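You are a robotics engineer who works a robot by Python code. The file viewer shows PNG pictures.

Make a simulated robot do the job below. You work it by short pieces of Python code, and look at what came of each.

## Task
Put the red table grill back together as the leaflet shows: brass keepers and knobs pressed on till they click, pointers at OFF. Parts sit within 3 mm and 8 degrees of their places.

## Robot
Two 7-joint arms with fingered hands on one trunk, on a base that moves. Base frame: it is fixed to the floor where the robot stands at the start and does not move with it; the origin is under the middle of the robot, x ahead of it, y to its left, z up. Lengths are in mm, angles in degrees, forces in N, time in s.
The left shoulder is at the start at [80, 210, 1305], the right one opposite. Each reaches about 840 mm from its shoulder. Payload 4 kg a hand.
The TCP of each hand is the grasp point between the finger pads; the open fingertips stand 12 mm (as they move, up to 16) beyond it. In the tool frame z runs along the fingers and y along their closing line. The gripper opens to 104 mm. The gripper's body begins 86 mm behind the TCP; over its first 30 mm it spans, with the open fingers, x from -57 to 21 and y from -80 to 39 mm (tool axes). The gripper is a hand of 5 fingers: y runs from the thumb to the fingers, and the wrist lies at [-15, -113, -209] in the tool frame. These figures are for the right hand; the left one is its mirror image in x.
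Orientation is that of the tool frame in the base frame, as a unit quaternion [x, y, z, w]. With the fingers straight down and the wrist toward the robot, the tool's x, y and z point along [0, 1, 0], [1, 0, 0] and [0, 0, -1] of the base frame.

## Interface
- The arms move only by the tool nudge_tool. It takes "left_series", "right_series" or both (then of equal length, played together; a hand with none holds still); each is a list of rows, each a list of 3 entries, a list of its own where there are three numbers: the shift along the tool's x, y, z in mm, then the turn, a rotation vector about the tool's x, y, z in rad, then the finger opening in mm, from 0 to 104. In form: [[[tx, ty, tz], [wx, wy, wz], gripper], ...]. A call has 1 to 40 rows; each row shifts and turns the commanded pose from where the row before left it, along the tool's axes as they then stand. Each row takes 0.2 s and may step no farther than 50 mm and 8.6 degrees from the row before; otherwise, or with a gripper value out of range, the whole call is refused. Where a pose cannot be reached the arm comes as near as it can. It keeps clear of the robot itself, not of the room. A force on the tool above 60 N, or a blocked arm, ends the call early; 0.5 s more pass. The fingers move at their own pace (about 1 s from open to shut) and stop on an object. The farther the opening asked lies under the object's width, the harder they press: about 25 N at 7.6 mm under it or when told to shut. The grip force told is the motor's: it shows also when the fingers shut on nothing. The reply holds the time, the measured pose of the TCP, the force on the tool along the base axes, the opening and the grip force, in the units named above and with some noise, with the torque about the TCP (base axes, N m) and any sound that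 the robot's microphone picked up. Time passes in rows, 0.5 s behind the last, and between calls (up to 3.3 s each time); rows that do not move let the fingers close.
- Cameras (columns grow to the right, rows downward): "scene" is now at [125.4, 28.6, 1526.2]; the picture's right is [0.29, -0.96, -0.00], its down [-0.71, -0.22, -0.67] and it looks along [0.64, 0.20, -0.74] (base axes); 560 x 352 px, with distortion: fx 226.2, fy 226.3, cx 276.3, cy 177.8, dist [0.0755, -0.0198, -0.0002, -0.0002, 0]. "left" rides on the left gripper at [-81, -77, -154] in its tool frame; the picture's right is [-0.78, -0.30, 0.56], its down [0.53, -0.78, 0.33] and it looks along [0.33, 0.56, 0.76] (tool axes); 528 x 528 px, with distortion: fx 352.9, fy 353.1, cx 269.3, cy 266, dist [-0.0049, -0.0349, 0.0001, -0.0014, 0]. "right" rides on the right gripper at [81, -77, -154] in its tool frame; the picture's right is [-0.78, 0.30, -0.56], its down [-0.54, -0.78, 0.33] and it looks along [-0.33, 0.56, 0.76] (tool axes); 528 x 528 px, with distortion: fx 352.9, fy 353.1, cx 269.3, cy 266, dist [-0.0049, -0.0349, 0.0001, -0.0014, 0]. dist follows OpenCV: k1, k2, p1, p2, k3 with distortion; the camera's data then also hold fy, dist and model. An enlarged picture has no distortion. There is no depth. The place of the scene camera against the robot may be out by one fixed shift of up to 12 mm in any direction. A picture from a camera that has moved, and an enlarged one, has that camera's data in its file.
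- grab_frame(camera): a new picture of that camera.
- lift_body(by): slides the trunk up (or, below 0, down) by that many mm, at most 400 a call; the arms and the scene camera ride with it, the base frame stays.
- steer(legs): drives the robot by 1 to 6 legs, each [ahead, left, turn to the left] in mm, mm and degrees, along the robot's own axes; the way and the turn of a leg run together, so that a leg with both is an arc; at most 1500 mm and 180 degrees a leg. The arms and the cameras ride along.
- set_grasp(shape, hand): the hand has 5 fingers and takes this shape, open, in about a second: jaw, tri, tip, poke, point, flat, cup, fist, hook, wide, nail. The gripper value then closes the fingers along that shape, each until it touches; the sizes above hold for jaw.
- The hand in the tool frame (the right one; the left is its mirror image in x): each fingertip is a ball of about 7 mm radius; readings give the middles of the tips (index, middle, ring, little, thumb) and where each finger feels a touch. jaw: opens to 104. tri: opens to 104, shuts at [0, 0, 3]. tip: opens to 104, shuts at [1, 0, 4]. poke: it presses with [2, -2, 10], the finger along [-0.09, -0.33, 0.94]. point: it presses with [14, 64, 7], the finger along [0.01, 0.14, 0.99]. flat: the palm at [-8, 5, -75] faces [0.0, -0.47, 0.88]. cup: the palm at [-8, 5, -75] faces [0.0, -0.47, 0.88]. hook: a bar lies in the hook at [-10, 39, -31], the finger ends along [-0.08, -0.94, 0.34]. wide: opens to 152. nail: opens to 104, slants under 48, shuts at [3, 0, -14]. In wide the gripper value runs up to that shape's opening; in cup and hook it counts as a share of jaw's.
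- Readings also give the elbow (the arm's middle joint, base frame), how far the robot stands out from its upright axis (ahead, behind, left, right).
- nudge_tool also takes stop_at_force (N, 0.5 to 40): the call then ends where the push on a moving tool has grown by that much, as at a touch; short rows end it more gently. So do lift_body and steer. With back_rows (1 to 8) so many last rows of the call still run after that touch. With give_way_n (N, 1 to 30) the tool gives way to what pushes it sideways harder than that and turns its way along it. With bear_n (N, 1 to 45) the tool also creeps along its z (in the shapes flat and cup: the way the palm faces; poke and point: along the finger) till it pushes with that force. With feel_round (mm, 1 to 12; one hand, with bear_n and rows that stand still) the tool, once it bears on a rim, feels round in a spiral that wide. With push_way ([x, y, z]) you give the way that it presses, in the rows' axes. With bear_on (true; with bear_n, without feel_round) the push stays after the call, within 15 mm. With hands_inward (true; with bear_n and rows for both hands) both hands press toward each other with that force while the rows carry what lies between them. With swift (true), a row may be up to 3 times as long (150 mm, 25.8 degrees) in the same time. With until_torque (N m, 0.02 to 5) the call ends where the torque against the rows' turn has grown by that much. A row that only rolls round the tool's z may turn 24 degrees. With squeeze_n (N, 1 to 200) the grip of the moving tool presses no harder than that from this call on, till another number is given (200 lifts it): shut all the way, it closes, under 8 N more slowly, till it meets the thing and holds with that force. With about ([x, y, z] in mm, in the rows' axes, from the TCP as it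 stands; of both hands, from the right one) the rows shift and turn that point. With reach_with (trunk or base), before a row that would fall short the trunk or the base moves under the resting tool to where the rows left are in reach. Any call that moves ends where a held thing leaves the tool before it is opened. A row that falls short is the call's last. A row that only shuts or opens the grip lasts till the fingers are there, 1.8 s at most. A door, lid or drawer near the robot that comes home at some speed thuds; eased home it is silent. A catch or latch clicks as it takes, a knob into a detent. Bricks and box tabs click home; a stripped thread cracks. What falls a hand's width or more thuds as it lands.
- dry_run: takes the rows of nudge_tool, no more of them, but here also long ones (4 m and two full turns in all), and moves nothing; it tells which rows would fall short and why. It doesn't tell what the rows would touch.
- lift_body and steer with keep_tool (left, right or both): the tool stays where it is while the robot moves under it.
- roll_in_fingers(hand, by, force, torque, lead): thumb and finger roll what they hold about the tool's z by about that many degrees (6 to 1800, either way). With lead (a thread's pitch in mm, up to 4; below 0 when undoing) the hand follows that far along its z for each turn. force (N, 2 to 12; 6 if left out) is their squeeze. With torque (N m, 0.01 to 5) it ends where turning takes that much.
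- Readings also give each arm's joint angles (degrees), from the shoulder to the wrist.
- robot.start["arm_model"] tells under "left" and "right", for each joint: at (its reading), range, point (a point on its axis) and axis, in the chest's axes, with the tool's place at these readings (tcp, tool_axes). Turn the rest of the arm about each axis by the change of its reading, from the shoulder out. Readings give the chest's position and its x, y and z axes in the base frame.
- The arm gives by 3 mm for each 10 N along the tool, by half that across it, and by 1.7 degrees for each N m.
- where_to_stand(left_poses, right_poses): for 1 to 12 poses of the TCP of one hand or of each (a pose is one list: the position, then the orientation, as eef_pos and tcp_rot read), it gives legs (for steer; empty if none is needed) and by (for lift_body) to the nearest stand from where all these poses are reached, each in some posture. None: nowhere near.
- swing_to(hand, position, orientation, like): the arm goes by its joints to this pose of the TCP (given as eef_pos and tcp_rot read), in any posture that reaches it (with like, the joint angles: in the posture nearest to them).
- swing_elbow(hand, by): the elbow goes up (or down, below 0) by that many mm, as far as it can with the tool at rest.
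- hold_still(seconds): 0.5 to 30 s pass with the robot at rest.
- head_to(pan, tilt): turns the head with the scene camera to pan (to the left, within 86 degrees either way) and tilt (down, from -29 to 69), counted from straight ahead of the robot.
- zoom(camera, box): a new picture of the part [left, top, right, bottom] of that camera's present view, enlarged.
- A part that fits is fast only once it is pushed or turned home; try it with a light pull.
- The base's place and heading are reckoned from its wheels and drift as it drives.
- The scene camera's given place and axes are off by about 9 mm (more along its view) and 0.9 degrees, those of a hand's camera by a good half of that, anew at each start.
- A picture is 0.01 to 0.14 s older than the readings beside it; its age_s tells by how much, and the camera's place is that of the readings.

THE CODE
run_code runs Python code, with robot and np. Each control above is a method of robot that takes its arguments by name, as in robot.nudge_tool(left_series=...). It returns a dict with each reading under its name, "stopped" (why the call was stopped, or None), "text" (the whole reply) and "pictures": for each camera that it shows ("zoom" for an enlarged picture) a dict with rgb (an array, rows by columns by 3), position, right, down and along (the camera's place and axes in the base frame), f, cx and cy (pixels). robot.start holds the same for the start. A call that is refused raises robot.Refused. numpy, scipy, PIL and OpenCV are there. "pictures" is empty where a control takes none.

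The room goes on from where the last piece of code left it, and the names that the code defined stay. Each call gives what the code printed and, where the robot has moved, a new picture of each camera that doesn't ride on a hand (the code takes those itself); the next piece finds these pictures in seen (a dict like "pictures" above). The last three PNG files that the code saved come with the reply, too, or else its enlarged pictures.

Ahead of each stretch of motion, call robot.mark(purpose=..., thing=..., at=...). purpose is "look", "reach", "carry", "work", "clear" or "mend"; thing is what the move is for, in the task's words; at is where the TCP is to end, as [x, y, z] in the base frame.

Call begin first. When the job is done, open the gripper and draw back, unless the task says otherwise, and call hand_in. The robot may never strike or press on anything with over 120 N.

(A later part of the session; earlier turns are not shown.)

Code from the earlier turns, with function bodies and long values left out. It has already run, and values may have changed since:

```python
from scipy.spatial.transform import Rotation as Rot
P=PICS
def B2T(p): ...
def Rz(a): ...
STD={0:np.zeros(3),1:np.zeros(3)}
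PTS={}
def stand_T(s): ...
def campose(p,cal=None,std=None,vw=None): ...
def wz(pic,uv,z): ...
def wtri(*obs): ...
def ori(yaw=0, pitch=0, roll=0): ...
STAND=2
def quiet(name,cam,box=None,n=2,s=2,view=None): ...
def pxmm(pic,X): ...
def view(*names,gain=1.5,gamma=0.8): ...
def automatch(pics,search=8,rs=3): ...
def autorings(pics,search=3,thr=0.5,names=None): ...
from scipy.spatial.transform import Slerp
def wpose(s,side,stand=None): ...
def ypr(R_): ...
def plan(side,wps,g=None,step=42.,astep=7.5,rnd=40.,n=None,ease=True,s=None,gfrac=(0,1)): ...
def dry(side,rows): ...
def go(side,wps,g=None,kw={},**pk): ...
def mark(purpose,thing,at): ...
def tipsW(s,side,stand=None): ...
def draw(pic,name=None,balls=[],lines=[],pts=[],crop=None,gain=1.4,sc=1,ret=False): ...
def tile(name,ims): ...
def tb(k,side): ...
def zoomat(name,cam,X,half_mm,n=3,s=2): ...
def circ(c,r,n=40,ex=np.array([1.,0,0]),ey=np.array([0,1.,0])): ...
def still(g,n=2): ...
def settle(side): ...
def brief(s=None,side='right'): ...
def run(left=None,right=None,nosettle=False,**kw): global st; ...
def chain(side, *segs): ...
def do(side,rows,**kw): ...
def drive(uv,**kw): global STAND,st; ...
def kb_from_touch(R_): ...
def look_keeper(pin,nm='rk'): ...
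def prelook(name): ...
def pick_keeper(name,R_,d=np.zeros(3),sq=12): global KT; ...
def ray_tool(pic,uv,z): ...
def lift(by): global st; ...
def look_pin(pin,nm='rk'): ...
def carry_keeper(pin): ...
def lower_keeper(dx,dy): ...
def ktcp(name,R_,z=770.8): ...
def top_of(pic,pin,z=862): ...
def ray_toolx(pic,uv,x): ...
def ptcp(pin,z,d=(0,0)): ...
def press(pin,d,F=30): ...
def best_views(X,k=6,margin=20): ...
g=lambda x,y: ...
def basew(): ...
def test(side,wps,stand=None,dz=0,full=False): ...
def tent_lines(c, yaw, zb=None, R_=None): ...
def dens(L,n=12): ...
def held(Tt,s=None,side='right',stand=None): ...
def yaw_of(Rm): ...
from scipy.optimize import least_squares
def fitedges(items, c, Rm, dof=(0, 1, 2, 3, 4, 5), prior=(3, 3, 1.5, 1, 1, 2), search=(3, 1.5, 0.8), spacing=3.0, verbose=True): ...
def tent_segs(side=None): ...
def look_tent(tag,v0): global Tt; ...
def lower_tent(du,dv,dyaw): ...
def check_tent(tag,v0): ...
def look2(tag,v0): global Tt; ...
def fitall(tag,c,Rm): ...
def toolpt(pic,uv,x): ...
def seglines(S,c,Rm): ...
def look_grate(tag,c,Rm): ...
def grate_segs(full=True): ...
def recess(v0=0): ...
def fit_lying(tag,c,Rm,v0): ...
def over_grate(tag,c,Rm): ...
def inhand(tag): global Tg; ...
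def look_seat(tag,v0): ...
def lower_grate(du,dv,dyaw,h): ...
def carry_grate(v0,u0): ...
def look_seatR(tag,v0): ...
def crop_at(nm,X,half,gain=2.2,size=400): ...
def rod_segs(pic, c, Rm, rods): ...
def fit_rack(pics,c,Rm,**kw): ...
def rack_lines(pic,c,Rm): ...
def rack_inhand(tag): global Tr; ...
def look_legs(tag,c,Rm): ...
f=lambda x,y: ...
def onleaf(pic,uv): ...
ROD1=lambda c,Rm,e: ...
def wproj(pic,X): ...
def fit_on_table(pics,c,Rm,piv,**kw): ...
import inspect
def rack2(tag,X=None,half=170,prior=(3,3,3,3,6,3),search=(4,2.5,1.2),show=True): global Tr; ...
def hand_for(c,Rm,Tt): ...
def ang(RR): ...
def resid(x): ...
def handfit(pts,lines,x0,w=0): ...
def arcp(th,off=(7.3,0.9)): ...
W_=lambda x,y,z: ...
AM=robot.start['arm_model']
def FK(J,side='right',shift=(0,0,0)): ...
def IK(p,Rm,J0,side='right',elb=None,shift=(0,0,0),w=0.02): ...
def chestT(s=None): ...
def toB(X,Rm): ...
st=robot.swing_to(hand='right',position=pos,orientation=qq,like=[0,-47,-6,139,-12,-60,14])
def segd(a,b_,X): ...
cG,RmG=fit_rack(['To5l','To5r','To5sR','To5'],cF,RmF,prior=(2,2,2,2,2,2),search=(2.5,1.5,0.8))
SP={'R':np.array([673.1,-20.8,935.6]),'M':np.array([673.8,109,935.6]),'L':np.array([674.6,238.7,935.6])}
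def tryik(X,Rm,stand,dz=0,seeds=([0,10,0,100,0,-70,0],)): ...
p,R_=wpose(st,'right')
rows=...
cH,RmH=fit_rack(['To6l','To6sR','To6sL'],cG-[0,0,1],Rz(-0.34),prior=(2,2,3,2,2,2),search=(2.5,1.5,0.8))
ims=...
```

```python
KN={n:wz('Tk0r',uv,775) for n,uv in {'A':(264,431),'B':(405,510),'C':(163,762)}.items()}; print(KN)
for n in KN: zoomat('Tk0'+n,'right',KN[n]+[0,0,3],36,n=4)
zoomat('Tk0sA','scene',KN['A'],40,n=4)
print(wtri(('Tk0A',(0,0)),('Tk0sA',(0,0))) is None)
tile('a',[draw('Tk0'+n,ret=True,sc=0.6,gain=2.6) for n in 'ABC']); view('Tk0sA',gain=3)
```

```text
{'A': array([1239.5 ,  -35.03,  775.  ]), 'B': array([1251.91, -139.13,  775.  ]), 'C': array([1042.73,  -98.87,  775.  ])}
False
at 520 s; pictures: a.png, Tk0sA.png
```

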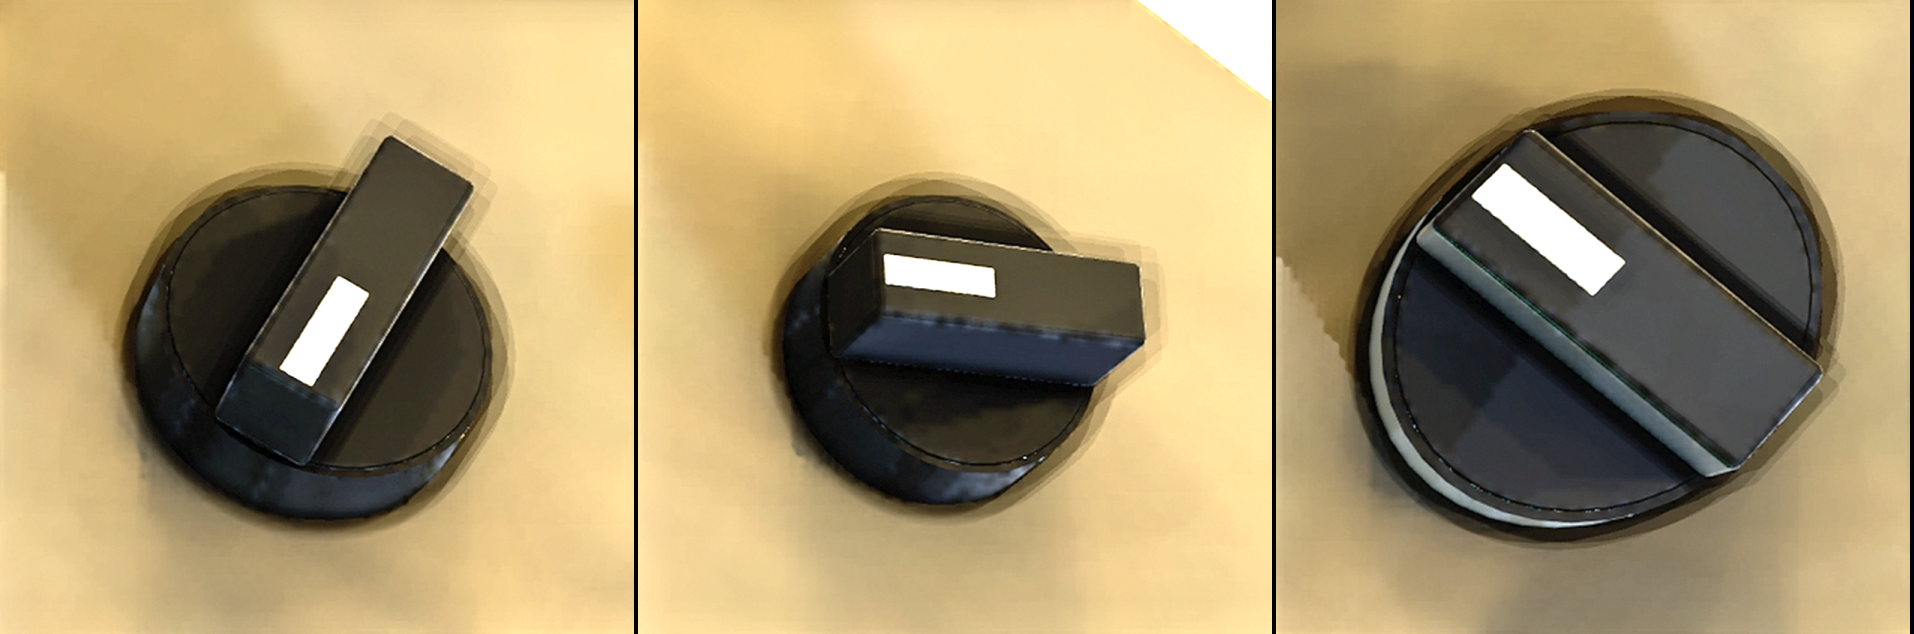

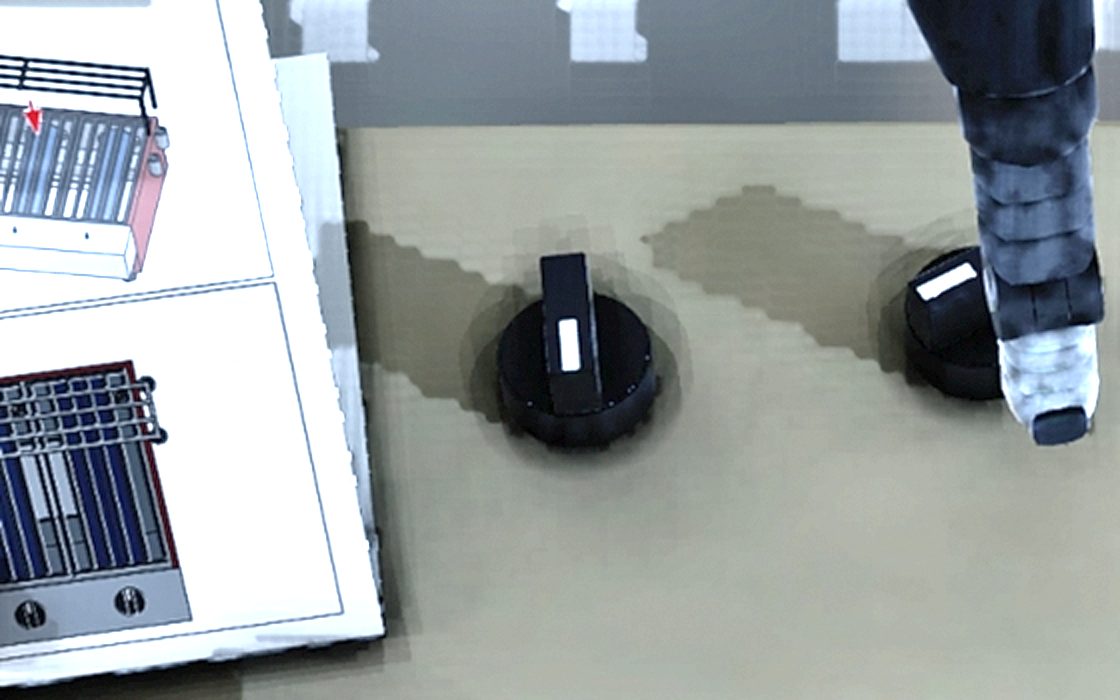

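```python
off={'A':0,'B':638,'C':1276}; cv=lambda n,uv:((uv[0]-off[n])/0.6,uv[1]/0.6)
# knob frame: x toward the pointer, origin bottom centre. corner code (sx,sy,level)
obs=[]
for n,lst in {'A':[((388,135),(-1,-1,2)),((474,186),(-1,1,2)),((338,405),(1,1,2)),((246,358),(1,-1,2)),((215,415),(1,-1,1)),((303,463),(1,1,1)),((338,276),('a',-1)),((369,295),('a',1)),((312,387),('b',1)),((279,369),('b',-1))],
              'B':[((877,228),(1,-1,2)),((1140,264),(-1,-1,2)),((1145,342),(-1,1,2)),((880,313),(1,1,2)),((1095,386),(-1,1,1)),((838,358),(1,1,1)),((884,254),('b',-1)),((994,268),('a',-1)),((996,298),('a',1)),((885,285),('b',1))],
              'C':[((1530,128),(1,-1,2)),((1826,365),(-1,-1,2)),((1735,472),(-1,1,2)),((1425,228),(1,1,2)),((1505,163),('b',-1)),((1625,262),('a',-1)),((1593,296),('a',1)),((1471,197),('b',1))]}.items():
    obs+=[(n,'Tk0'+n,cv(n,uv),c_) for uv,c_ in lst]
obs+=[('A','Tk0sA',uv,c_) for uv,c_ in [((541,256),(-1,-1,2)),((584,252),(-1,1,2)),((559,319),('a',-1)),((577,318),('a',1)),((580,371),('b',1)),((562,372),('b',-1))]]
rim=[('A','Tk0A',cv('A',uv),0) for uv in [(135,360),(310,519),(200,475),(430,478)]]+[('B','Tk0B',cv('B',uv),0) for uv in [(784,345),(955,504),(850,462),(1030,482)]]+[('A','Tk0sA',(578,449),0)]+[('A','Tk0A',cv('A',uv),1) for uv in [(290,186),(493,350),(380,474),(162,300)]]+[('C','Tk0C',cv('C',uv),1) for uv in [(1650,113),(1820,290),(1590,520),(1383,350)]]+[('C','Tk0C',cv('C',uv),0) for uv in [(1560,541),(1357,360)]]
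def kpt(d,c_):
    r,h1,L,w,h2,p0,p1,pw=d
    return np.array([c_[0]*L/2,c_[1]*w/2,(0,h1,h2)[c_[2]]]) if len(c_)==3 else np.array([p0 if c_[0]=='a' else p1,c_[1]*pw/2,h2+0.3])
def res(x):
    d=x[:8]; ps={n:x[8+3*i:11+3*i] for i,n in enumerate('ABC')}; z0=x[17]; r=[]
    for n,pic,uv,c_ in obs: r+=list((wproj(pic,np.r_[ps[n][:2],z0]+Rz(ps[n][2])@kpt(d,c_))[0]-uv)/pxmm(pic,KN[n]))
    for n,pic,uv,l in rim: r.append(np.linalg.norm(wz(pic,uv,z0+(d[1] if l else 0))[:2]-ps[n][:2])-d[0])
    r.append((z0-760.7)/1.); return np.array(r)
s=least_squares(res,np.r_[21,14,40,12,34,3,18,5,*KN['A'][:2],183,*KN['B'][:2],128,*KN['C'][:2],90,760.7]); print(s.x.round(2),np.abs(s.fun).max(),np.abs(s.fun).mean())
KD=s.x[:8]; KP={n:(np.r_[s.x[8+3*i:10+3*i],s.x[17]],Rz(s.x[10+3*i])) for i,n in enumerate('ABC')}
```

```text
[  20.14   12.93   37.14   11.66   28.82    2.81   18.13    4.18 1241.87  -35.88  185.99 1255.25 -141.11  121.55 1044.02  -99.21   79.3   760.32] 1.1448030481965326 0.27128314672108195
at 520 s; pictures: none, as the robot has not moved
```

```python
RACKP=np.array([(x,y,0) for x in np.linspace(-35,35,4) for y in np.linspace(-218,218,23)],float)+cH+[0,0,1]
def simpath(wps,J,stand=None,dz=0,n=6,pr=True):
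    sh=np.r_[(np.array(stand)-basew()) if stand is not None else (0,0),dz]; p,R_,_=FK(J,shift=sh); mg=1e9
    for X,Rm in wps:
        sl=Slerp([0,1],Rot.from_matrix([R_,Rm]))
        for t in np.linspace(0,1,n+1)[1:]:
            J,e=IK(p+(np.array(X,float)-p)*t,sl(t).as_matrix(),J,shift=sh); pts=FK(J,shift=sh)[2]; g=min(segd(pts[1],pts[3],RACKP),segd(pts[3],pts[5],RACKP)); mg=min(mg,g)
        if pr: print('  ',np.round(X),J.round().astype(int).tolist(),round(e,1),'elbow',pts[3].round(),'wrist',pts[5].round(),'gap',round(g),round(mg))
        p,R_=np.array(X,float),Rm
    return J
J0=np.array(st['right_joint angles'],float); S1=(620,-60)
print('A'); JA=simpath([(KP['A'][0]+[0,0,60],ori(0)),(KP['A'][0]+[0,0,11.5],ori(0))],J0,S1)
JM=simpath([((1100,-90,1040),ori(50)),((880,0,1040),ori(120)),(SP['M']+[0,0,40],ori(174)),(SP['M']+[0,0,0],ori(174))],JA,S1,150)
print('B'); JB=simpath([((880,0,1050),ori(110)),((1100,-120,1050),ori(20)),(KP['B'][0]+[0,0,190],ori(-35)),(KP['B'][0]+[0,0,161.5],ori(-35))],JM,S1,150)
JR=simpath([((1080,-160,1040),ori(40)),((860,-100,1040),ori(130)),(SP['R']+[0,0,40],ori(203.5)),(SP['R']+[0,0,0],ori(203.5))],JB,S1,150)
print('C'); JC=simpath([((860,-160,1050),ori(130)),(KP['C'][0]+[10,-50,250],ori(95)),(KP['C'][0]+[0,0,161.5],ori(95))],JR,S1,150)
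```

```text
A
   [1242.  -36.  820.] [-23, 41, -11, 39, -16, -49, 40] 0.0 elbow [ 870. -200. 1065.] wrist [1128.  -51. 1030.] gap 62 62
   [1242.  -36.  772.] [-24, 44, -12, 25, -19, -38, 47] 0.0 elbow [ 880. -192. 1075.] wrist [1128.  -51.  981.] gap 49 49
   [1100  -90 1040] [-1, 16, -15, 88, 25, -72, -34] 0.0 elbow [ 764. -271. 1161.] wrist [1039. -187. 1249.] gap 238 179
   [ 880    0 1040] [-10, 8, -29, 97, 41, -96, -74] 0.0 elbow [ 728. -272. 1156.] wrist [ 950.  -91. 1249.] gap 225 179
   [674. 109. 976.] [-47, 26, -46, 69, 56, -85, -87] 0.0 elbow [ 793. -189. 1179.] wrist [ 788.  112. 1185.] gap 212 179
   [674. 109. 936.] [-49, 26, -46, 61, 56, -79, -92] 0.0 elbow [ 790. -187. 1179.] wrist [ 788.  112. 1145.] gap 184 179
B
   [ 880    0 1050] [-13, 5, -24, 102, 37, -93, -66] 0.0 elbow [ 709. -273. 1155.] wrist [ 933. -101. 1259.] gap 235 184
   [1100 -120 1050] [-6, 10, -13, 97, 3, -69, -1] 0.0 elbow [ 732. -267. 1156.] wrist [ 998. -173. 1259.] gap 240 184
   [1255. -141.  950.] [-19, 44, -10, 30, -30, -58, 74] 0.0 elbow [ 886. -208. 1225.] wrist [1154.  -88. 1160.] gap 207 184
   [1255. -141.  922.] [-19, 46, -11, 20, -32, -52, 80] 0.0 elbow [ 895. -202. 1234.] wrist [1154.  -88. 1131.] gap 198 184
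   [1080 -160 1040] [6, 7, -12, 97, 22, -74, -35] 0.0 elbow [ 718. -272. 1155.] wrist [1003. -244. 1249.] gap 255 184
   [ 860 -100 1040] [0, -1, -20, 106, 38, -114, -98] 0.0 elbow [ 675. -273. 1156.] wrist [ 944. -177. 1249.] gap 247 184
   [673. -21. 976.] [-34, 9, -49, 86, 40, -109, -114] 0.0 elbow [ 738. -259. 1157.] wrist [ 771.   38. 1185.] gap 225 184
   [673. -21. 936.] [-35, 9, -50, 78, 39, -103, -119] 0.0 elbow [ 737. -260. 1157.] wrist [ 771.   38. 1145.] gap 194 184
C
   [ 860 -160 1050] [-83, -11, 68, 110, 49, -115, -98] 0.0 elbow [ 675. -330. 1163.] wrist [ 944. -237. 1259.] gap 282 188
   [1054. -149. 1010.] [-107, -24, 90, 92, 60, -76, -80] 66.1 elbow [ 717. -387. 1181.] wrist [ 999. -288. 1210.] gap 280 188
   [1044.  -99.  922.] [-107, -9, 90, 81, 47, -69, -88] 69.3 elbow [ 695. -315. 1159.] wrist [ 983. -233. 1133.] gap 185 185
at 520 s; pictures: none, as the robot has not moved
```

```python
p,R_=wpose(st,'right')
def swivel(J,deg,n=8,shift=(0,0,0)):
    a,b_,pts=FK(J,shift=shift); ax=pts[5]-pts[1]; ax/=np.linalg.norm(ax)
    for t in np.linspace(0,1,n+1)[1:]:
        el=pts[1]+Rot.from_rotvec(ax*np.radians(deg*t)).apply(pts[3]-pts[1])
        rg=np.array(AM['right']['range'])
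        s=least_squares(lambda x:(lambda q_:np.r_[q_[0]-a,300*Rot.from_matrix(q_[1]@b_.T).as_rotvec(),q_[2][3]-el])(FK(x,shift=shift)),J,bounds=(rg[:,0],rg[:,1])); J=s.x
    return J
for dg in (-35,-50):
    Jx=swivel(J0,dg); print(dg,Jx.round(),FK(Jx)[2][3].round())
    S1=(620,-65)
    print('A'); JA=simpath([(KP['A'][0]+[0,0,60],ori(6)),(KP['A'][0]+[0,0,11.5],ori(6))],Jx,S1)
    JM=simpath([((1100,-90,1040),ori(50)),((880,0,1040),ori(120)),(SP['M']+[0,0,40],ori(180)),(SP['M']+[0,0,0],ori(180))],JA,S1,150)
    print('B'); JB=simpath([((880,0,1050),ori(110)),((1100,-120,1050),ori(20)),(KP['B'][0]+[0,0,190],ori(-33)),(KP['B'][0]+[0,0,161.5],ori(-33))],JM,S1,150); simpath([(KP['B'][0]+[0,0,11.5],ori(-33))],JB,S1,0)
    JR=simpath([((1080,-160,1040),ori(40)),((860,-100,1040),ori(130)),(SP['R']+[0,0,40],ori(205.5)),(SP['R']+[0,0,0],ori(205.5))],JB,S1,150)
```

```text
-35 [  9.  50. -59.  95.  16. -95.  51.] [ 867. -412. 1103.]
A
   [1242.  -36.  820.] [-6, 48, -61, 40, 14, -46, 50] 0.0 elbow [ 920. -266. 1099.] wrist [1131.  -63. 1030.] gap 105 105
   [1242.  -36.  772.] [-13, 49, -60, 25, 14, -36, 53] 0.0 elbow [ 919. -240. 1100.] wrist [1131.  -63.  981.] gap 85 85
   [1100  -90 1040] [39, 40, -84, 88, 43, -55, -6] 0.0 elbow [ 835. -407. 1223.] wrist [1039. -187. 1249.] gap 274 201
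   [ 880    0 1040] [27, 43, -98, 97, 71, -65, -53] 0.0 elbow [ 876. -382. 1238.] wrist [ 950.  -91. 1249.] gap 253 201
   [674. 109. 976.] [-38, 46, -86, 64, 87, -69, -86] 0.0 elbow [ 884. -154. 1247.] wrist [ 787.  124. 1185.] gap 218 201
   [674. 109. 936.] [-41, 44, -85, 57, 87, -65, -92] 0.0 elbow [ 870. -150. 1238.] wrist [ 787.  124. 1145.] gap 184 184
B
   [ 880    0 1050] [31, 42, -100, 102, 64, -62, -41] 0.0 elbow [ 865. -393. 1234.] wrist [ 933. -101. 1259.] gap 262 184
   [1100 -120 1050] [42, 28, -81, 97, 14, -66, 25] 0.0 elbow [ 792. -380. 1190.] wrist [ 998. -173. 1259.] gap 270 184
   [1255. -141.  950.] [-7, 49, -58, 31, 4, -60, 85] 0.0 elbow [ 922. -263. 1252.] wrist [1152.  -92. 1160.] gap 227 184
   [1255. -141.  922.] [-11, 50, -57, 21, 4, -53, 87] 0.0 elbow [ 924. -244. 1255.] wrist [1152.  -92. 1131.] gap 211 184
   [1255. -141.  772.] [-11, 50, -57, 21, 4, -53, 87] 0.0 elbow [ 924. -244. 1105.] wrist [1152.  -92.  981.] gap 103 103
   [1080 -160 1040] [58, 44, -99, 97, 40, -52, 4] 0.0 elbow [ 793. -460. 1240.] wrist [1003. -244. 1249.] gap 289 205
   [ 860 -100 1040] [46, 54, -114, 105, 84, -65, -71] 0.0 elbow [ 858. -463. 1285.] wrist [ 944. -177. 1249.] gap 262 205
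   [673. -21. 976.] [-20, 45, -105, 84, 83, -78, -98] 0.0 elbow [ 912. -216. 1247.] wrist [ 769.   42. 1185.] gap 224 205
   [673. -21. 936.] [-22, 42, -106, 77, 82, -75, -104] 0.0 elbow [ 899. -214. 1236.] wrist [ 769.   42. 1145.] gap 195 195
-50 [ 15.  60. -72.  95.  26. -91.  61.] [ 893. -443. 1149.]
A
   [1242.  -36.  820.] [-4, 53, -75, 40, 23, -45, 57] 0.0 elbow [ 938. -275. 1120.] wrist [1131.  -63. 1030.] gap 118 118
   [1242.  -36.  772.] [-11, 51, -74, 25, 24, -35, 58] 0.0 elbow [ 932. -245. 1114.] wrist [1131.  -63.  981.] gap 94 94
   [1100  -90 1040] [38, 57, -101, 88, 51, -43, 9] 0.0 elbow [ 887. -443. 1294.] wrist [1039. -187. 1249.] gap 275 208
   [ 880    0 1040] [22, 59, -110, 97, 84, -49, -49] 0.0 elbow [ 936. -386. 1307.] wrist [ 950.  -91. 1249.] gap 254 208
   [674. 109. 976.] [-38, 53, -96, 64, 97, -62, -86] 0.0 elbow [ 903. -138. 1277.] wrist [ 787.  124. 1185.] gap 218 208
   [674. 109. 936.] [-42, 49, -96, 57, 98, -60, -92] 0.0 elbow [ 887. -135. 1261.] wrist [ 787.  124. 1145.] gap 184 184
B
   [ 880    0 1050] [25, 59, -111, 102, 75, -46, -33] 0.0 elbow [ 930. -398. 1308.] wrist [ 933. -101. 1259.] gap 264 184
   [1100 -120 1050] [43, 40, -92, 97, 18, -63, 37] 0.0 elbow [ 827. -417. 1225.] wrist [ 998. -173. 1259.] gap 273 184
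   [1255. -141.  950.] [-5, 51, -66, 31, 10, -60, 87] 0.0 elbow [ 931. -269. 1261.] wrist [1152.  -92. 1160.] gap 231 184
   [1255. -141.  922.] [-11, 51, -66, 21, 11, -53, 89] 0.0 elbow [ 930. -248. 1262.] wrist [1152.  -92. 1131.] gap 214 184
   [1255. -141.  772.] [-11, 51, -66, 21, 11, -53, 89] 0.0 elbow [ 930. -248. 1112.] wrist [1152.  -92.  981.] gap 108 108
   [1080 -160 1040] [54, 58, -109, 97, 43, -42, 19] 0.0 elbow [ 838. -490. 1302.] wrist [1003. -244. 1249.] gap 289 209
   [ 860 -100 1040] [39, 65, -121, 105, 93, -52, -70] 0.0 elbow [ 904. -461. 1340.] wrist [ 944. -177. 1249.] gap 262 209
   [673. -21. 976.] [-24, 53, -112, 84, 92, -69, -98] 0.0 elbow [ 933. -191. 1281.] wrist [ 769.   42. 1185.] gap 227 209
   [673. -21. 936.] [-25, 49, -113, 77, 92, -67, -103] 0.0 elbow [ 920. -189. 1265.] wrist [ 769.   42. 1145.] gap 196 196
at 520 s; pictures: none, as the robot has not moved
```

```python
mark('reach','knob',KP['A'][0]+[0,0,12])
st=robot.swing_elbow(hand='right',by=85); settle('right'); brief()
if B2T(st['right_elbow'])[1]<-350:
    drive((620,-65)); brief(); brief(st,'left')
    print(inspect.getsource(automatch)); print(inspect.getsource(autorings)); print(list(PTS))
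```

```text
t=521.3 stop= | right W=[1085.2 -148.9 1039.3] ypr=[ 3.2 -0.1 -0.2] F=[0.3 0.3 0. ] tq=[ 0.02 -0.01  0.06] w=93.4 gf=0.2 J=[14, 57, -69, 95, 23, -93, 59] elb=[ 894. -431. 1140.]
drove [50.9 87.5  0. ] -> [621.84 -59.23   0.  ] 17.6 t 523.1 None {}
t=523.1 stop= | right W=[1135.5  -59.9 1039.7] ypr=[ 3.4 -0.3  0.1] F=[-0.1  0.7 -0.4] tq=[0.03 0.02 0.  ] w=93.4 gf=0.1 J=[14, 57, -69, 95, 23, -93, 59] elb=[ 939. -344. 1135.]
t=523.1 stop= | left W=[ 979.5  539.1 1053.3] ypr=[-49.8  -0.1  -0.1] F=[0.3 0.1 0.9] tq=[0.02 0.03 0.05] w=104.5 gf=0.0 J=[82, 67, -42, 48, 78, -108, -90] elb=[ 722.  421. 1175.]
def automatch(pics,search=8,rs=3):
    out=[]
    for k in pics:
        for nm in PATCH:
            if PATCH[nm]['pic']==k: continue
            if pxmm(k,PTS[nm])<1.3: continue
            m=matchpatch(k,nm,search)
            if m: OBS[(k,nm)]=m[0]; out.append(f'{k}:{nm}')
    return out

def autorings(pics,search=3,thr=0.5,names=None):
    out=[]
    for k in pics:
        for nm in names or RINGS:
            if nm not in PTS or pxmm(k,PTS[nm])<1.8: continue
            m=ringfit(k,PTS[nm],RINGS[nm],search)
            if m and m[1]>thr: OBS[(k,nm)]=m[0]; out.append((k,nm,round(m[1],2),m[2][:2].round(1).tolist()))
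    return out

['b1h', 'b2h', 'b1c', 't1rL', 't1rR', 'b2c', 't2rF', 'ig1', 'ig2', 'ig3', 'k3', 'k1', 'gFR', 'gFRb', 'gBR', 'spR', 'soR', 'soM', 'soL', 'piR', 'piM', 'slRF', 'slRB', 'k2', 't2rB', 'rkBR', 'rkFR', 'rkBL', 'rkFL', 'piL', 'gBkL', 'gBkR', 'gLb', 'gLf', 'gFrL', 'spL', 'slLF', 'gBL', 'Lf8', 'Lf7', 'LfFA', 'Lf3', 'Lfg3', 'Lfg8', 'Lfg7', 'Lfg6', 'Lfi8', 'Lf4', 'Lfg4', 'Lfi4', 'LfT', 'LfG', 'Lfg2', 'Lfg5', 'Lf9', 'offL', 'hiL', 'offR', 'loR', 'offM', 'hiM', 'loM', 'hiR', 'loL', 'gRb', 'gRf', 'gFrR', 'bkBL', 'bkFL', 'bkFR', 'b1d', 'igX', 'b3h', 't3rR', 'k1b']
at 523 s; pictures: scene
```

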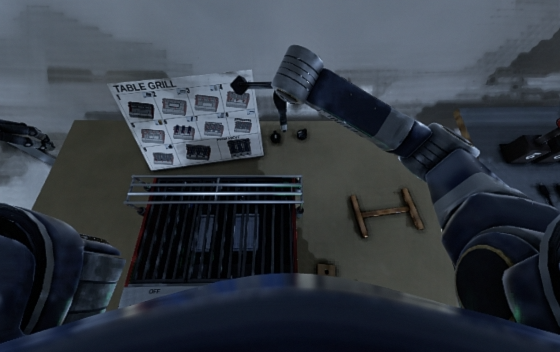

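```python
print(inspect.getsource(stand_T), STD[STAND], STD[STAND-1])
def loc_by_rack(tag,extra=[]):
    zoomat(tag+'sR','scene',np.array([930,-106,975.]),60,n=4); zoomat(tag+'sL','scene',np.array([932,322,975.]),70,n=4)
    pics=[tag+'sR',tag+'sL']+extra
    for sr in ((5,3,1.5),(2,1.2,0.8)):
        c,Rm=fit_rack(pics,cH,RmH,dof=(0,1,5),prior=(8,8,3,2,2,2),search=sr)
        X=np.array([[0,214,0],[0,-214,0.]]); A_=X@Rm.T+c; B_=X@RmH.T+cH; Rs,ts=stand_T(STD[STAND]); raw=(A_-ts)@Rs
        s=least_squares(lambda x:(raw@stand_T(x)[0].T+stand_T(x)[1]-B_)[:,:2].ravel(),STD[STAND]); STD[STAND]=s.x
    print('stand',STD[STAND],basew())
    tile('a',[draw(k,lines=rack_lines(k,cH,RmH),ret=True,sc=0.75,gain=2.2) for k in pics[:2][::-1]])
loc_by_rack('Tk1')
def knob_segs(pic,c,Rm,rim=True):
    r,h1,L,w,h2,p0,p1,pw=KD; cam=Rm.T@(campose(P[pic])[0]-c); S=[]
    for y in (-1,1): S.append(((p0+1,y*pw/2,h2+.3),(p1-1,y*pw/2,h2+.3)))
    for x in (p0,p1): S.append(((x,-pw/2+.6,h2+.3),(x,pw/2-.6,h2+.3)))
    for y in (-1,1): S.append(((-L/2+1,y*w/2,h2),(L/2-1,y*w/2,h2)))
    for x in (-1,1): S.append(((x*L/2,-w/2+1,h2),(x*L/2,w/2-1,h2)))
    if rim:
        a0=np.arctan2(cam[1],cam[0])
        for z,aa in ((0,np.radians(np.arange(-80,81,10))),(h1,np.radians(np.arange(100,261,10)))):
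            q_=[(r*np.cos(a0+a),r*np.sin(a0+a),z) for a in aa]; S+=list(zip(q_[:-1],q_[1:]))
    return [(np.array(a,float),np.array(b_,float)) for a,b_ in S]
def fit_knob(pics,c,Rm,rim=True,**kw):
    kw.setdefault('search',(2,1.2,0.7)); return fitedges([(k,knob_segs(k,c,Rm,rim)) for k in pics],c,Rm,spacing=1.2,**kw)
def knob_lines(pic,c,Rm): return seglines(knob_segs(pic,c,Rm),c,Rm)
def head(Rm): return np.degrees(np.arctan2(Rm[1,0],Rm[0,0]))%360
ims=[]
for n in 'AB':
    zoomat('Tk1'+n,'right',KP[n][0]+[0,0,14],36,n=4); zoomat('Tk1s'+n,'scene',KP[n][0]+[0,0,14],36,n=4)
    c,Rm=fit_knob(['Tk1'+n,'Tk1s'+n],*KP[n],dof=(0,1,2,5),prior=(3,3,1,1,1,3)); print(n,c,head(Rm)); KP[n]=(c,Rm)
    ims.append(draw('Tk1'+n,lines=knob_lines('Tk1'+n,c,Rm),ret=True,sc=0.5,gain=2.2)); ims.append(draw('Tk1s'+n,lines=knob_lines('Tk1s'+n,c,Rm),ret=True,crop=(360,100,760,600),gain=2.5))
tile('b',ims)
```

```text
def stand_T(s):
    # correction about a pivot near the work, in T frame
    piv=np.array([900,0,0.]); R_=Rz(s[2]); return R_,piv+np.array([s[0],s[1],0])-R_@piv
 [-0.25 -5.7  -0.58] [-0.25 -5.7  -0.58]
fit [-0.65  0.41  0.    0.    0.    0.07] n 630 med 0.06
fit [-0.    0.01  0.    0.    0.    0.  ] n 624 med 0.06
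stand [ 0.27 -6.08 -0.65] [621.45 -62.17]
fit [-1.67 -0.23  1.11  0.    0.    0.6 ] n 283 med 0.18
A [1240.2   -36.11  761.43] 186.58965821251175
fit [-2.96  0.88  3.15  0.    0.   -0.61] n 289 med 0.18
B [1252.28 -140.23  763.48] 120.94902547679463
at 523 s; pictures: a.png, b.png
```

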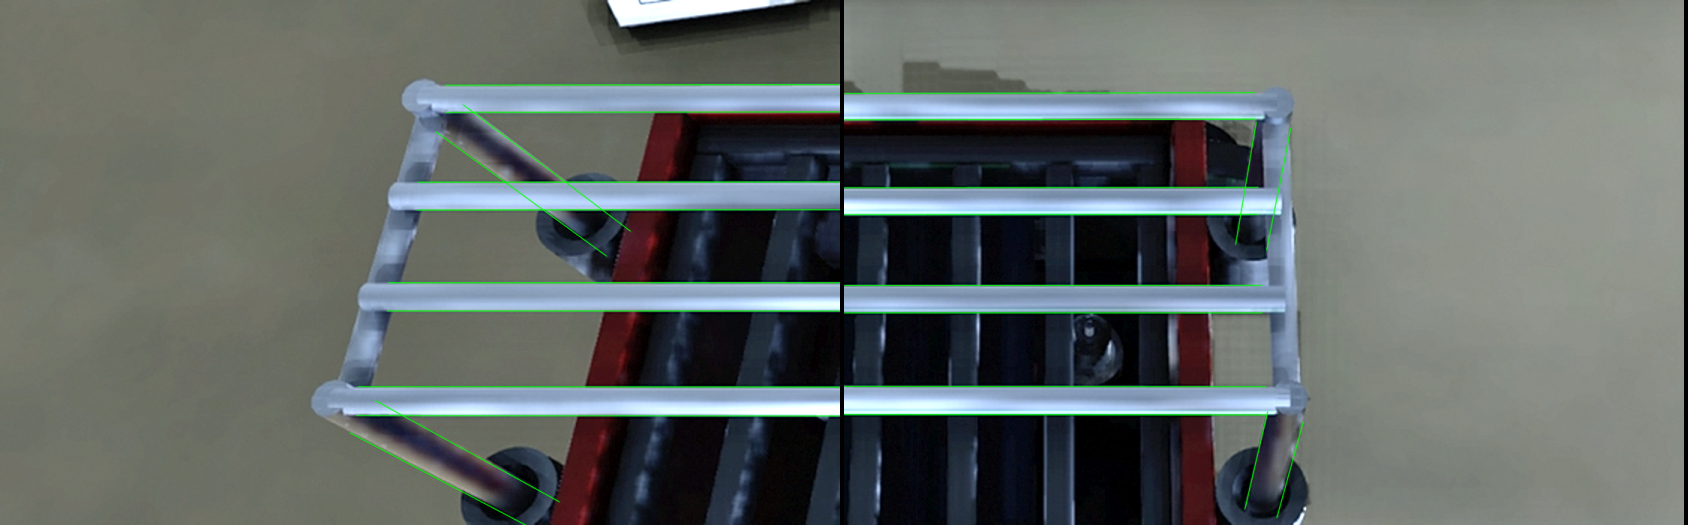

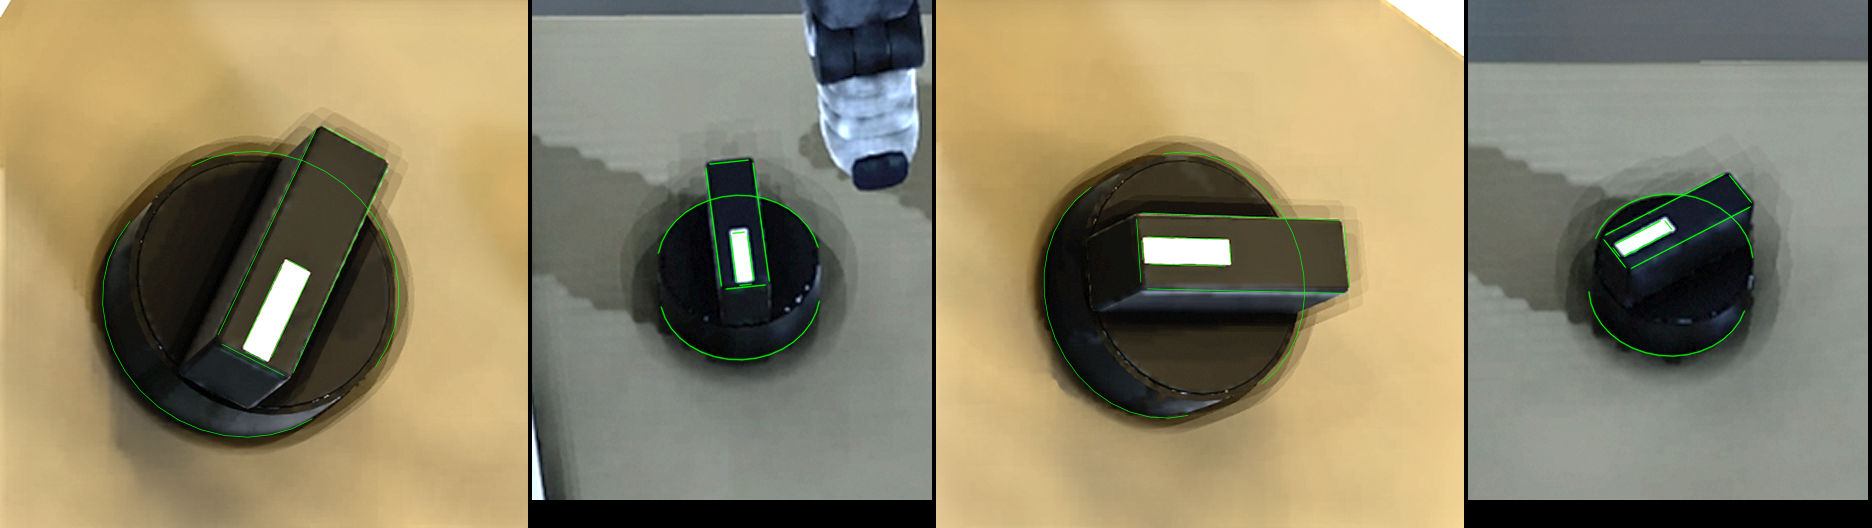

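```python
cK=np.r_[1240.8,-36,761]; yA=6.5
go('right',[(cK+[-22,-3,110],ori(yA)),(cK+[0,0,42],ori(yA))],g=62,step=36,rnd=25)
def gap():
    pts=FK(st['right_joint angles'])[2]; return round(min(segd(pts[1],pts[3],RACKP),segd(pts[3],pts[5],RACKP)))
print('gap',gap(),st['right_fingertips'])
zoomat('Tk2A','right',cK+[0,0,20],50,n=4); quiet('Tk2s','scene',None,n=2)
c,Rm=fit_knob(['Tk2A','Tk1A','Tk1sA'],*KP['A'],dof=(0,1,2,5),prior=(3,3,1,1,1,3)); print(c,head(Rm))
c,Rm=fit_knob(['Tk2A'],c,Rm,dof=(0,1,5),prior=(3,3,1,1,1,3)); print(c,head(Rm)); KP['A']=(c,Rm)
draw('Tk2A','a',lines=knob_lines('Tk2A',c,Rm),balls=tb('Tk2A','right'),gain=2.0,sc=0.75); view('Tk2s')
```

```text
t=525.8 stop= | right W=[1241.3  -35.   803.8] ypr=[ 6.5  0.  -0.2] F=[ 0.2  0.  -0.4] tq=[-0.02 -0.03 -0.03] w=62.9 gf=0.0 J=[-6, 50, -70, 37, 18, -42, 55] elb=[ 935. -262. 1104.]
gap 104 [[9.0, 37.3, 4.5], [-8.8, 38.4, 3.7], [-25.1, -7.3, -55.7], [-35.1, -7.8, -62.5], [0.0, -38.7, 2.6]]
fit [ 1.69 -0.25 -3.52  0.    0.    0.05] n 432 med 0.27
[1241.89  -36.37  757.91] 186.63563444196652
fit [0.59 0.19 0.   0.   0.   0.53] n 141 med 0.19
[1242.48  -36.17  757.91] 187.1646157638855
at 526 s; pictures: scene, a.png, Tk2s.png
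```

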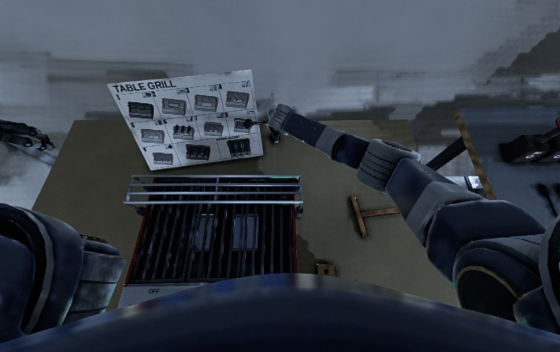

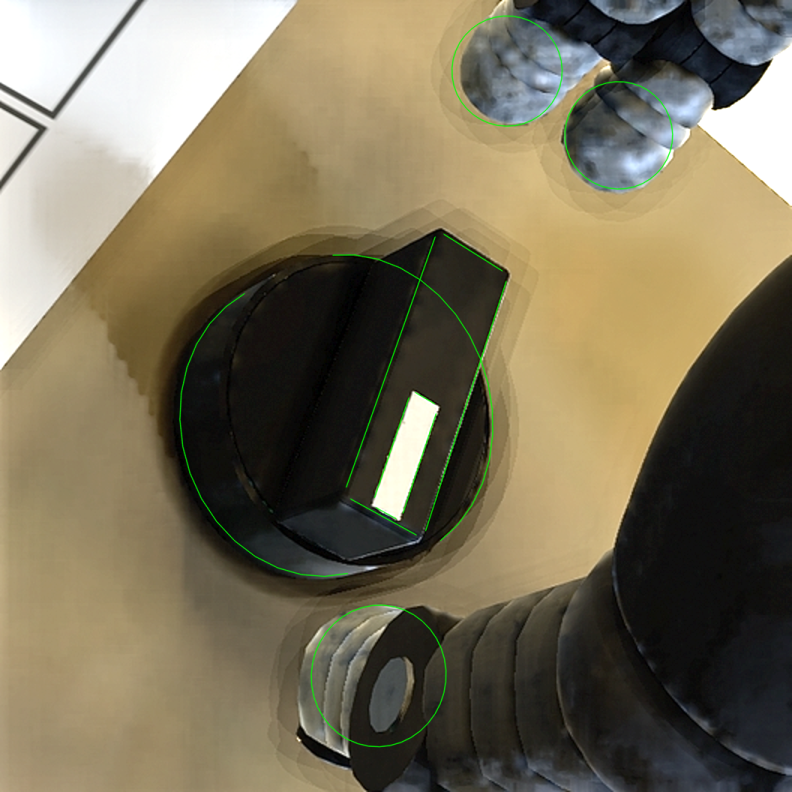

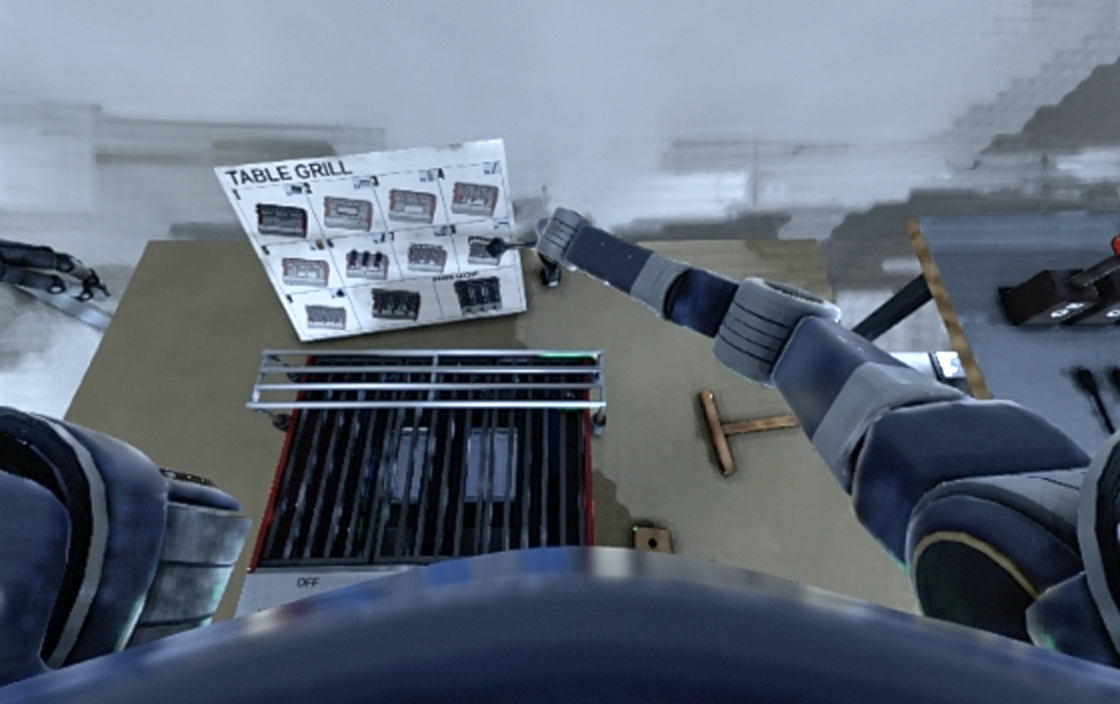

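```python
p,R_=wpose(st,'right'); tg=np.array([1241.9,-35.6,772.6])
run(right=plan('right',[(tg,ori(yA+0.3))],g=52,n=5),stop_at_force=4)
run(right=still(0,3),squeeze_n=12)
print(st['right_fingertips'],st.get('right_touch'))
zoomat('Tk3A','right',cK+[0,0,14],45,n=4)
c,Rm=fit_knob(['Tk3A'],np.r_[1241,-35.6,760.5],KP['A'][1],dof=(0,1,5),prior=(3,3,1,1,1,3)); print(c,head(Rm)); p,R_=wpose(st,'right'); Tk=(R_.T@(c-p),R_.T@Rm); print(Tk[0],((tipsW(st,'right')-c)@Rm)[[0,1,4]].round(1).tolist())
draw('Tk3A','a',lines=knob_lines('Tk3A',c,Rm),balls=tb('Tk3A','right'),gain=2.0,sc=0.75)
```

```text
t=527.6 stop= | right W=[1241.2  -34.8  772.3] ypr=[6.9 0.  0.3] F=[-0.4  0.2 -0.3] tq=[ 0.02 -0.01 -0.01] w=51.6 gf=0.1 J=[-10, 50, -71, 28, 20, -35, 56] elb=[ 931. -244. 1110.]
   + right_touch : [None, [-13.3, 32.3, 12.3], None, None, None]
t=528.9 stop= | right W=[1241.   -35.3  772.1] ypr=[ 6.8 -0.   0.3] F=[0.4 0.1 1. ] tq=[0.01 0.02 0.01] w=32.8 gf=8.1 J=[-10, 50, -71, 28, 20, -35, 56] elb=[ 931. -244. 1110.]
   + right_touch : [[7.3, 19.4, 5.1], [-6.4, 17.4, 3.9], None, None, [-0.5, -19.3, 3.2]]
[[8.8, 23.9, 3.5], [-8.9, 22.8, 4.3], [-24.7, -6.7, -57.4], [-36.0, -7.0, -64.1], [0.2, -25.6, 2.6]] [[7.3, 19.4, 5.1], [-6.4, 17.4, 3.9], None, None, [-0.5, -19.3, 3.2]]
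fit [0.15 1.06 0.   0.   0.   1.23] n 110 med 0.13
[1241.15  -34.54  760.5 ] 188.39302941762125
[ 0.67  0.19 11.6 ] [[-23.9, -7.4, 8.1], [-22.3, 10.2, 7.3], [25.8, -0.2, 9.0]]
at 529 s; pictures: scene, a.png
```

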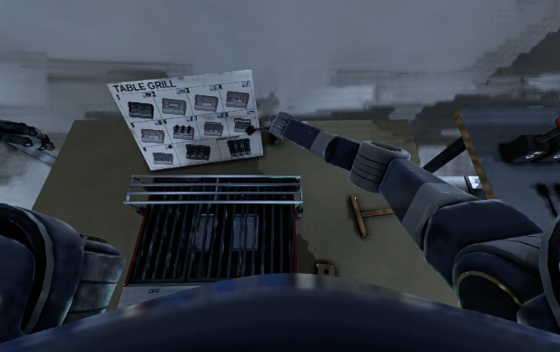

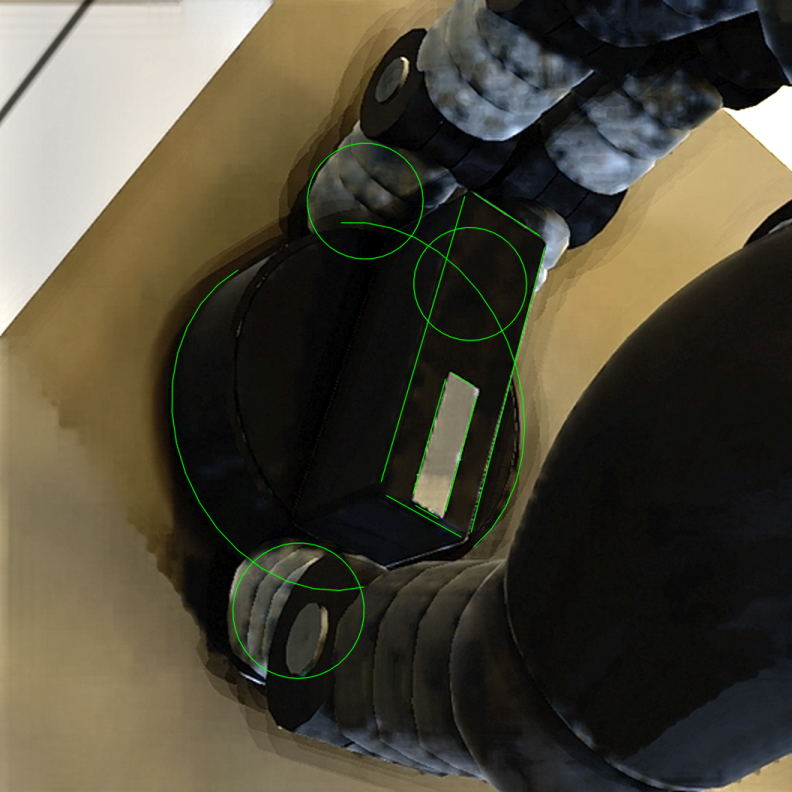

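```python
GY=-0.34
mark('carry','knob',SP['M']+[0,0,1])
lift(150); print(st['right_fingertips'],st.get('right_touch'))
ph,Rh=hand_for(SP['M']+[0,0,50],Rz(GY),Tk); print(ph,ypr(Rh))
rows=plan('right',[(np.array([1140,-70,1040.]),ori(42)),(np.array([880,20,1048.]),ori(118)),(ph+[50,-15,25],ori(165)),(ph,Rh)],step=36,astep=7.2,rnd=35); print(len(rows),dry('right',rows))
```

```text
trunk [616.5, 128.2, 1455.0] None
t=531.2 stop= | right W=[1242.   -33.9  921.3] ypr=[6.9 0.  0.2] F=[ 0.3  0.5 -0.3] tq=[-0.   -0.01  0.02] w=32.3 gf=8.7 J=[-10, 50, -71, 27, 21, -35, 56] elb=[ 933. -247. 1258.]
   + right_touch : [[7.5, 18.7, 3.7], [-6.2, 17.9, 4.0], None, None, [0.5, -19.8, 3.0]]
[[8.8, 23.9, 3.5], [-9.3, 22.3, 4.0], [-25.2, -4.2, -66.0], [-37.5, -5.9, -69.9], [0.2, -25.6, 2.6]] [[7.5, 18.7, 3.7], [-6.2, 17.9, 4.0], None, None, [0.5, -19.8, 3.0]]
[674.02 109.72 997.2 ] [178.11  -0.     0.28]
26 every row is in reach
at 531 s; pictures: scene
```

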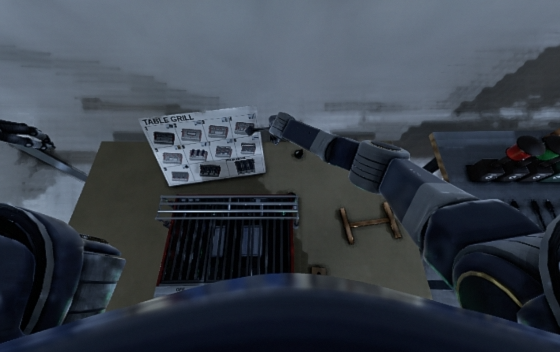

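```python
run(right=rows); print(st['right_fingertips'],st.get('right_touch'))
def knob_look(tag,sp):
    global Tk
    c,Rm=held(Tk); zoomat(tag,'right',(c+[0,0,14]+SP[sp])/2,55,n=4); quiet(tag+'w','right',None,n=2)
    c,Rm=fit_knob([tag],c,Rm,dof=(0,1,3,4,5),prior=(1.5,1.5,1,1.5,1.5,3)); p,R_=wpose(st,'right'); Tn=(R_.T@(c-p),R_.T@Rm)
    print('knob',c.round(1),'head',round((head(Rm)+180)%360-180,1),'tilt',np.degrees(Rm[:2,2]).round(1),'in hand',Tn[0].round(1))
    tile('a',[draw(tag,lines=knob_lines(tag,c,Rm)+[circ(SP[sp],3.25),circ(SP[sp]-[0,0,11.6],3.25)],gain=1.8,sc=0.85,ret=True),draw(tag+'w',pts=list(SP.values()),gain=1.4,sc=0.85,ret=True)])
    return c,Rm,Tn
c,Rm,Tn=knob_look('Tk4','M')
```

```text
t=536.9 stop= | right W=[672.8 109.  996.9] ypr=[178.1  -0.    0. ] F=[ 0.7  0.4 -0.5] tq=[ 0.01 -0.02  0.01] w=31.9 gf=11.6 J=[-36, 52, -93, 70, 92, -65, -80] elb=[ 906. -144. 1270.]
   + right_touch : [[8.6, 19.3, 3.0], [-6.6, 17.4, 2.8], None, None, [1.3, -18.1, 3.1]]
[[9.3, 22.9, 3.9], [-7.7, 21.4, 2.6], [-25.2, -4.2, -66.0], [-37.5, -5.9, -69.9], [0.9, -24.5, 2.9]] [[8.6, 19.3, 3.0], [-6.6, 17.4, 2.8], None, None, [1.3, -18.1, 3.1]]
fit [ 1.09 -0.55  0.    0.66 -1.19 -1.4 ] n 169 med 0.16
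knob [673.7 107.8 985.3] head -1.8 tilt [-1.2 -0.9] in hand [ 1.2 -0.9 11.6]
at 537 s; pictures: scene, a.png
```

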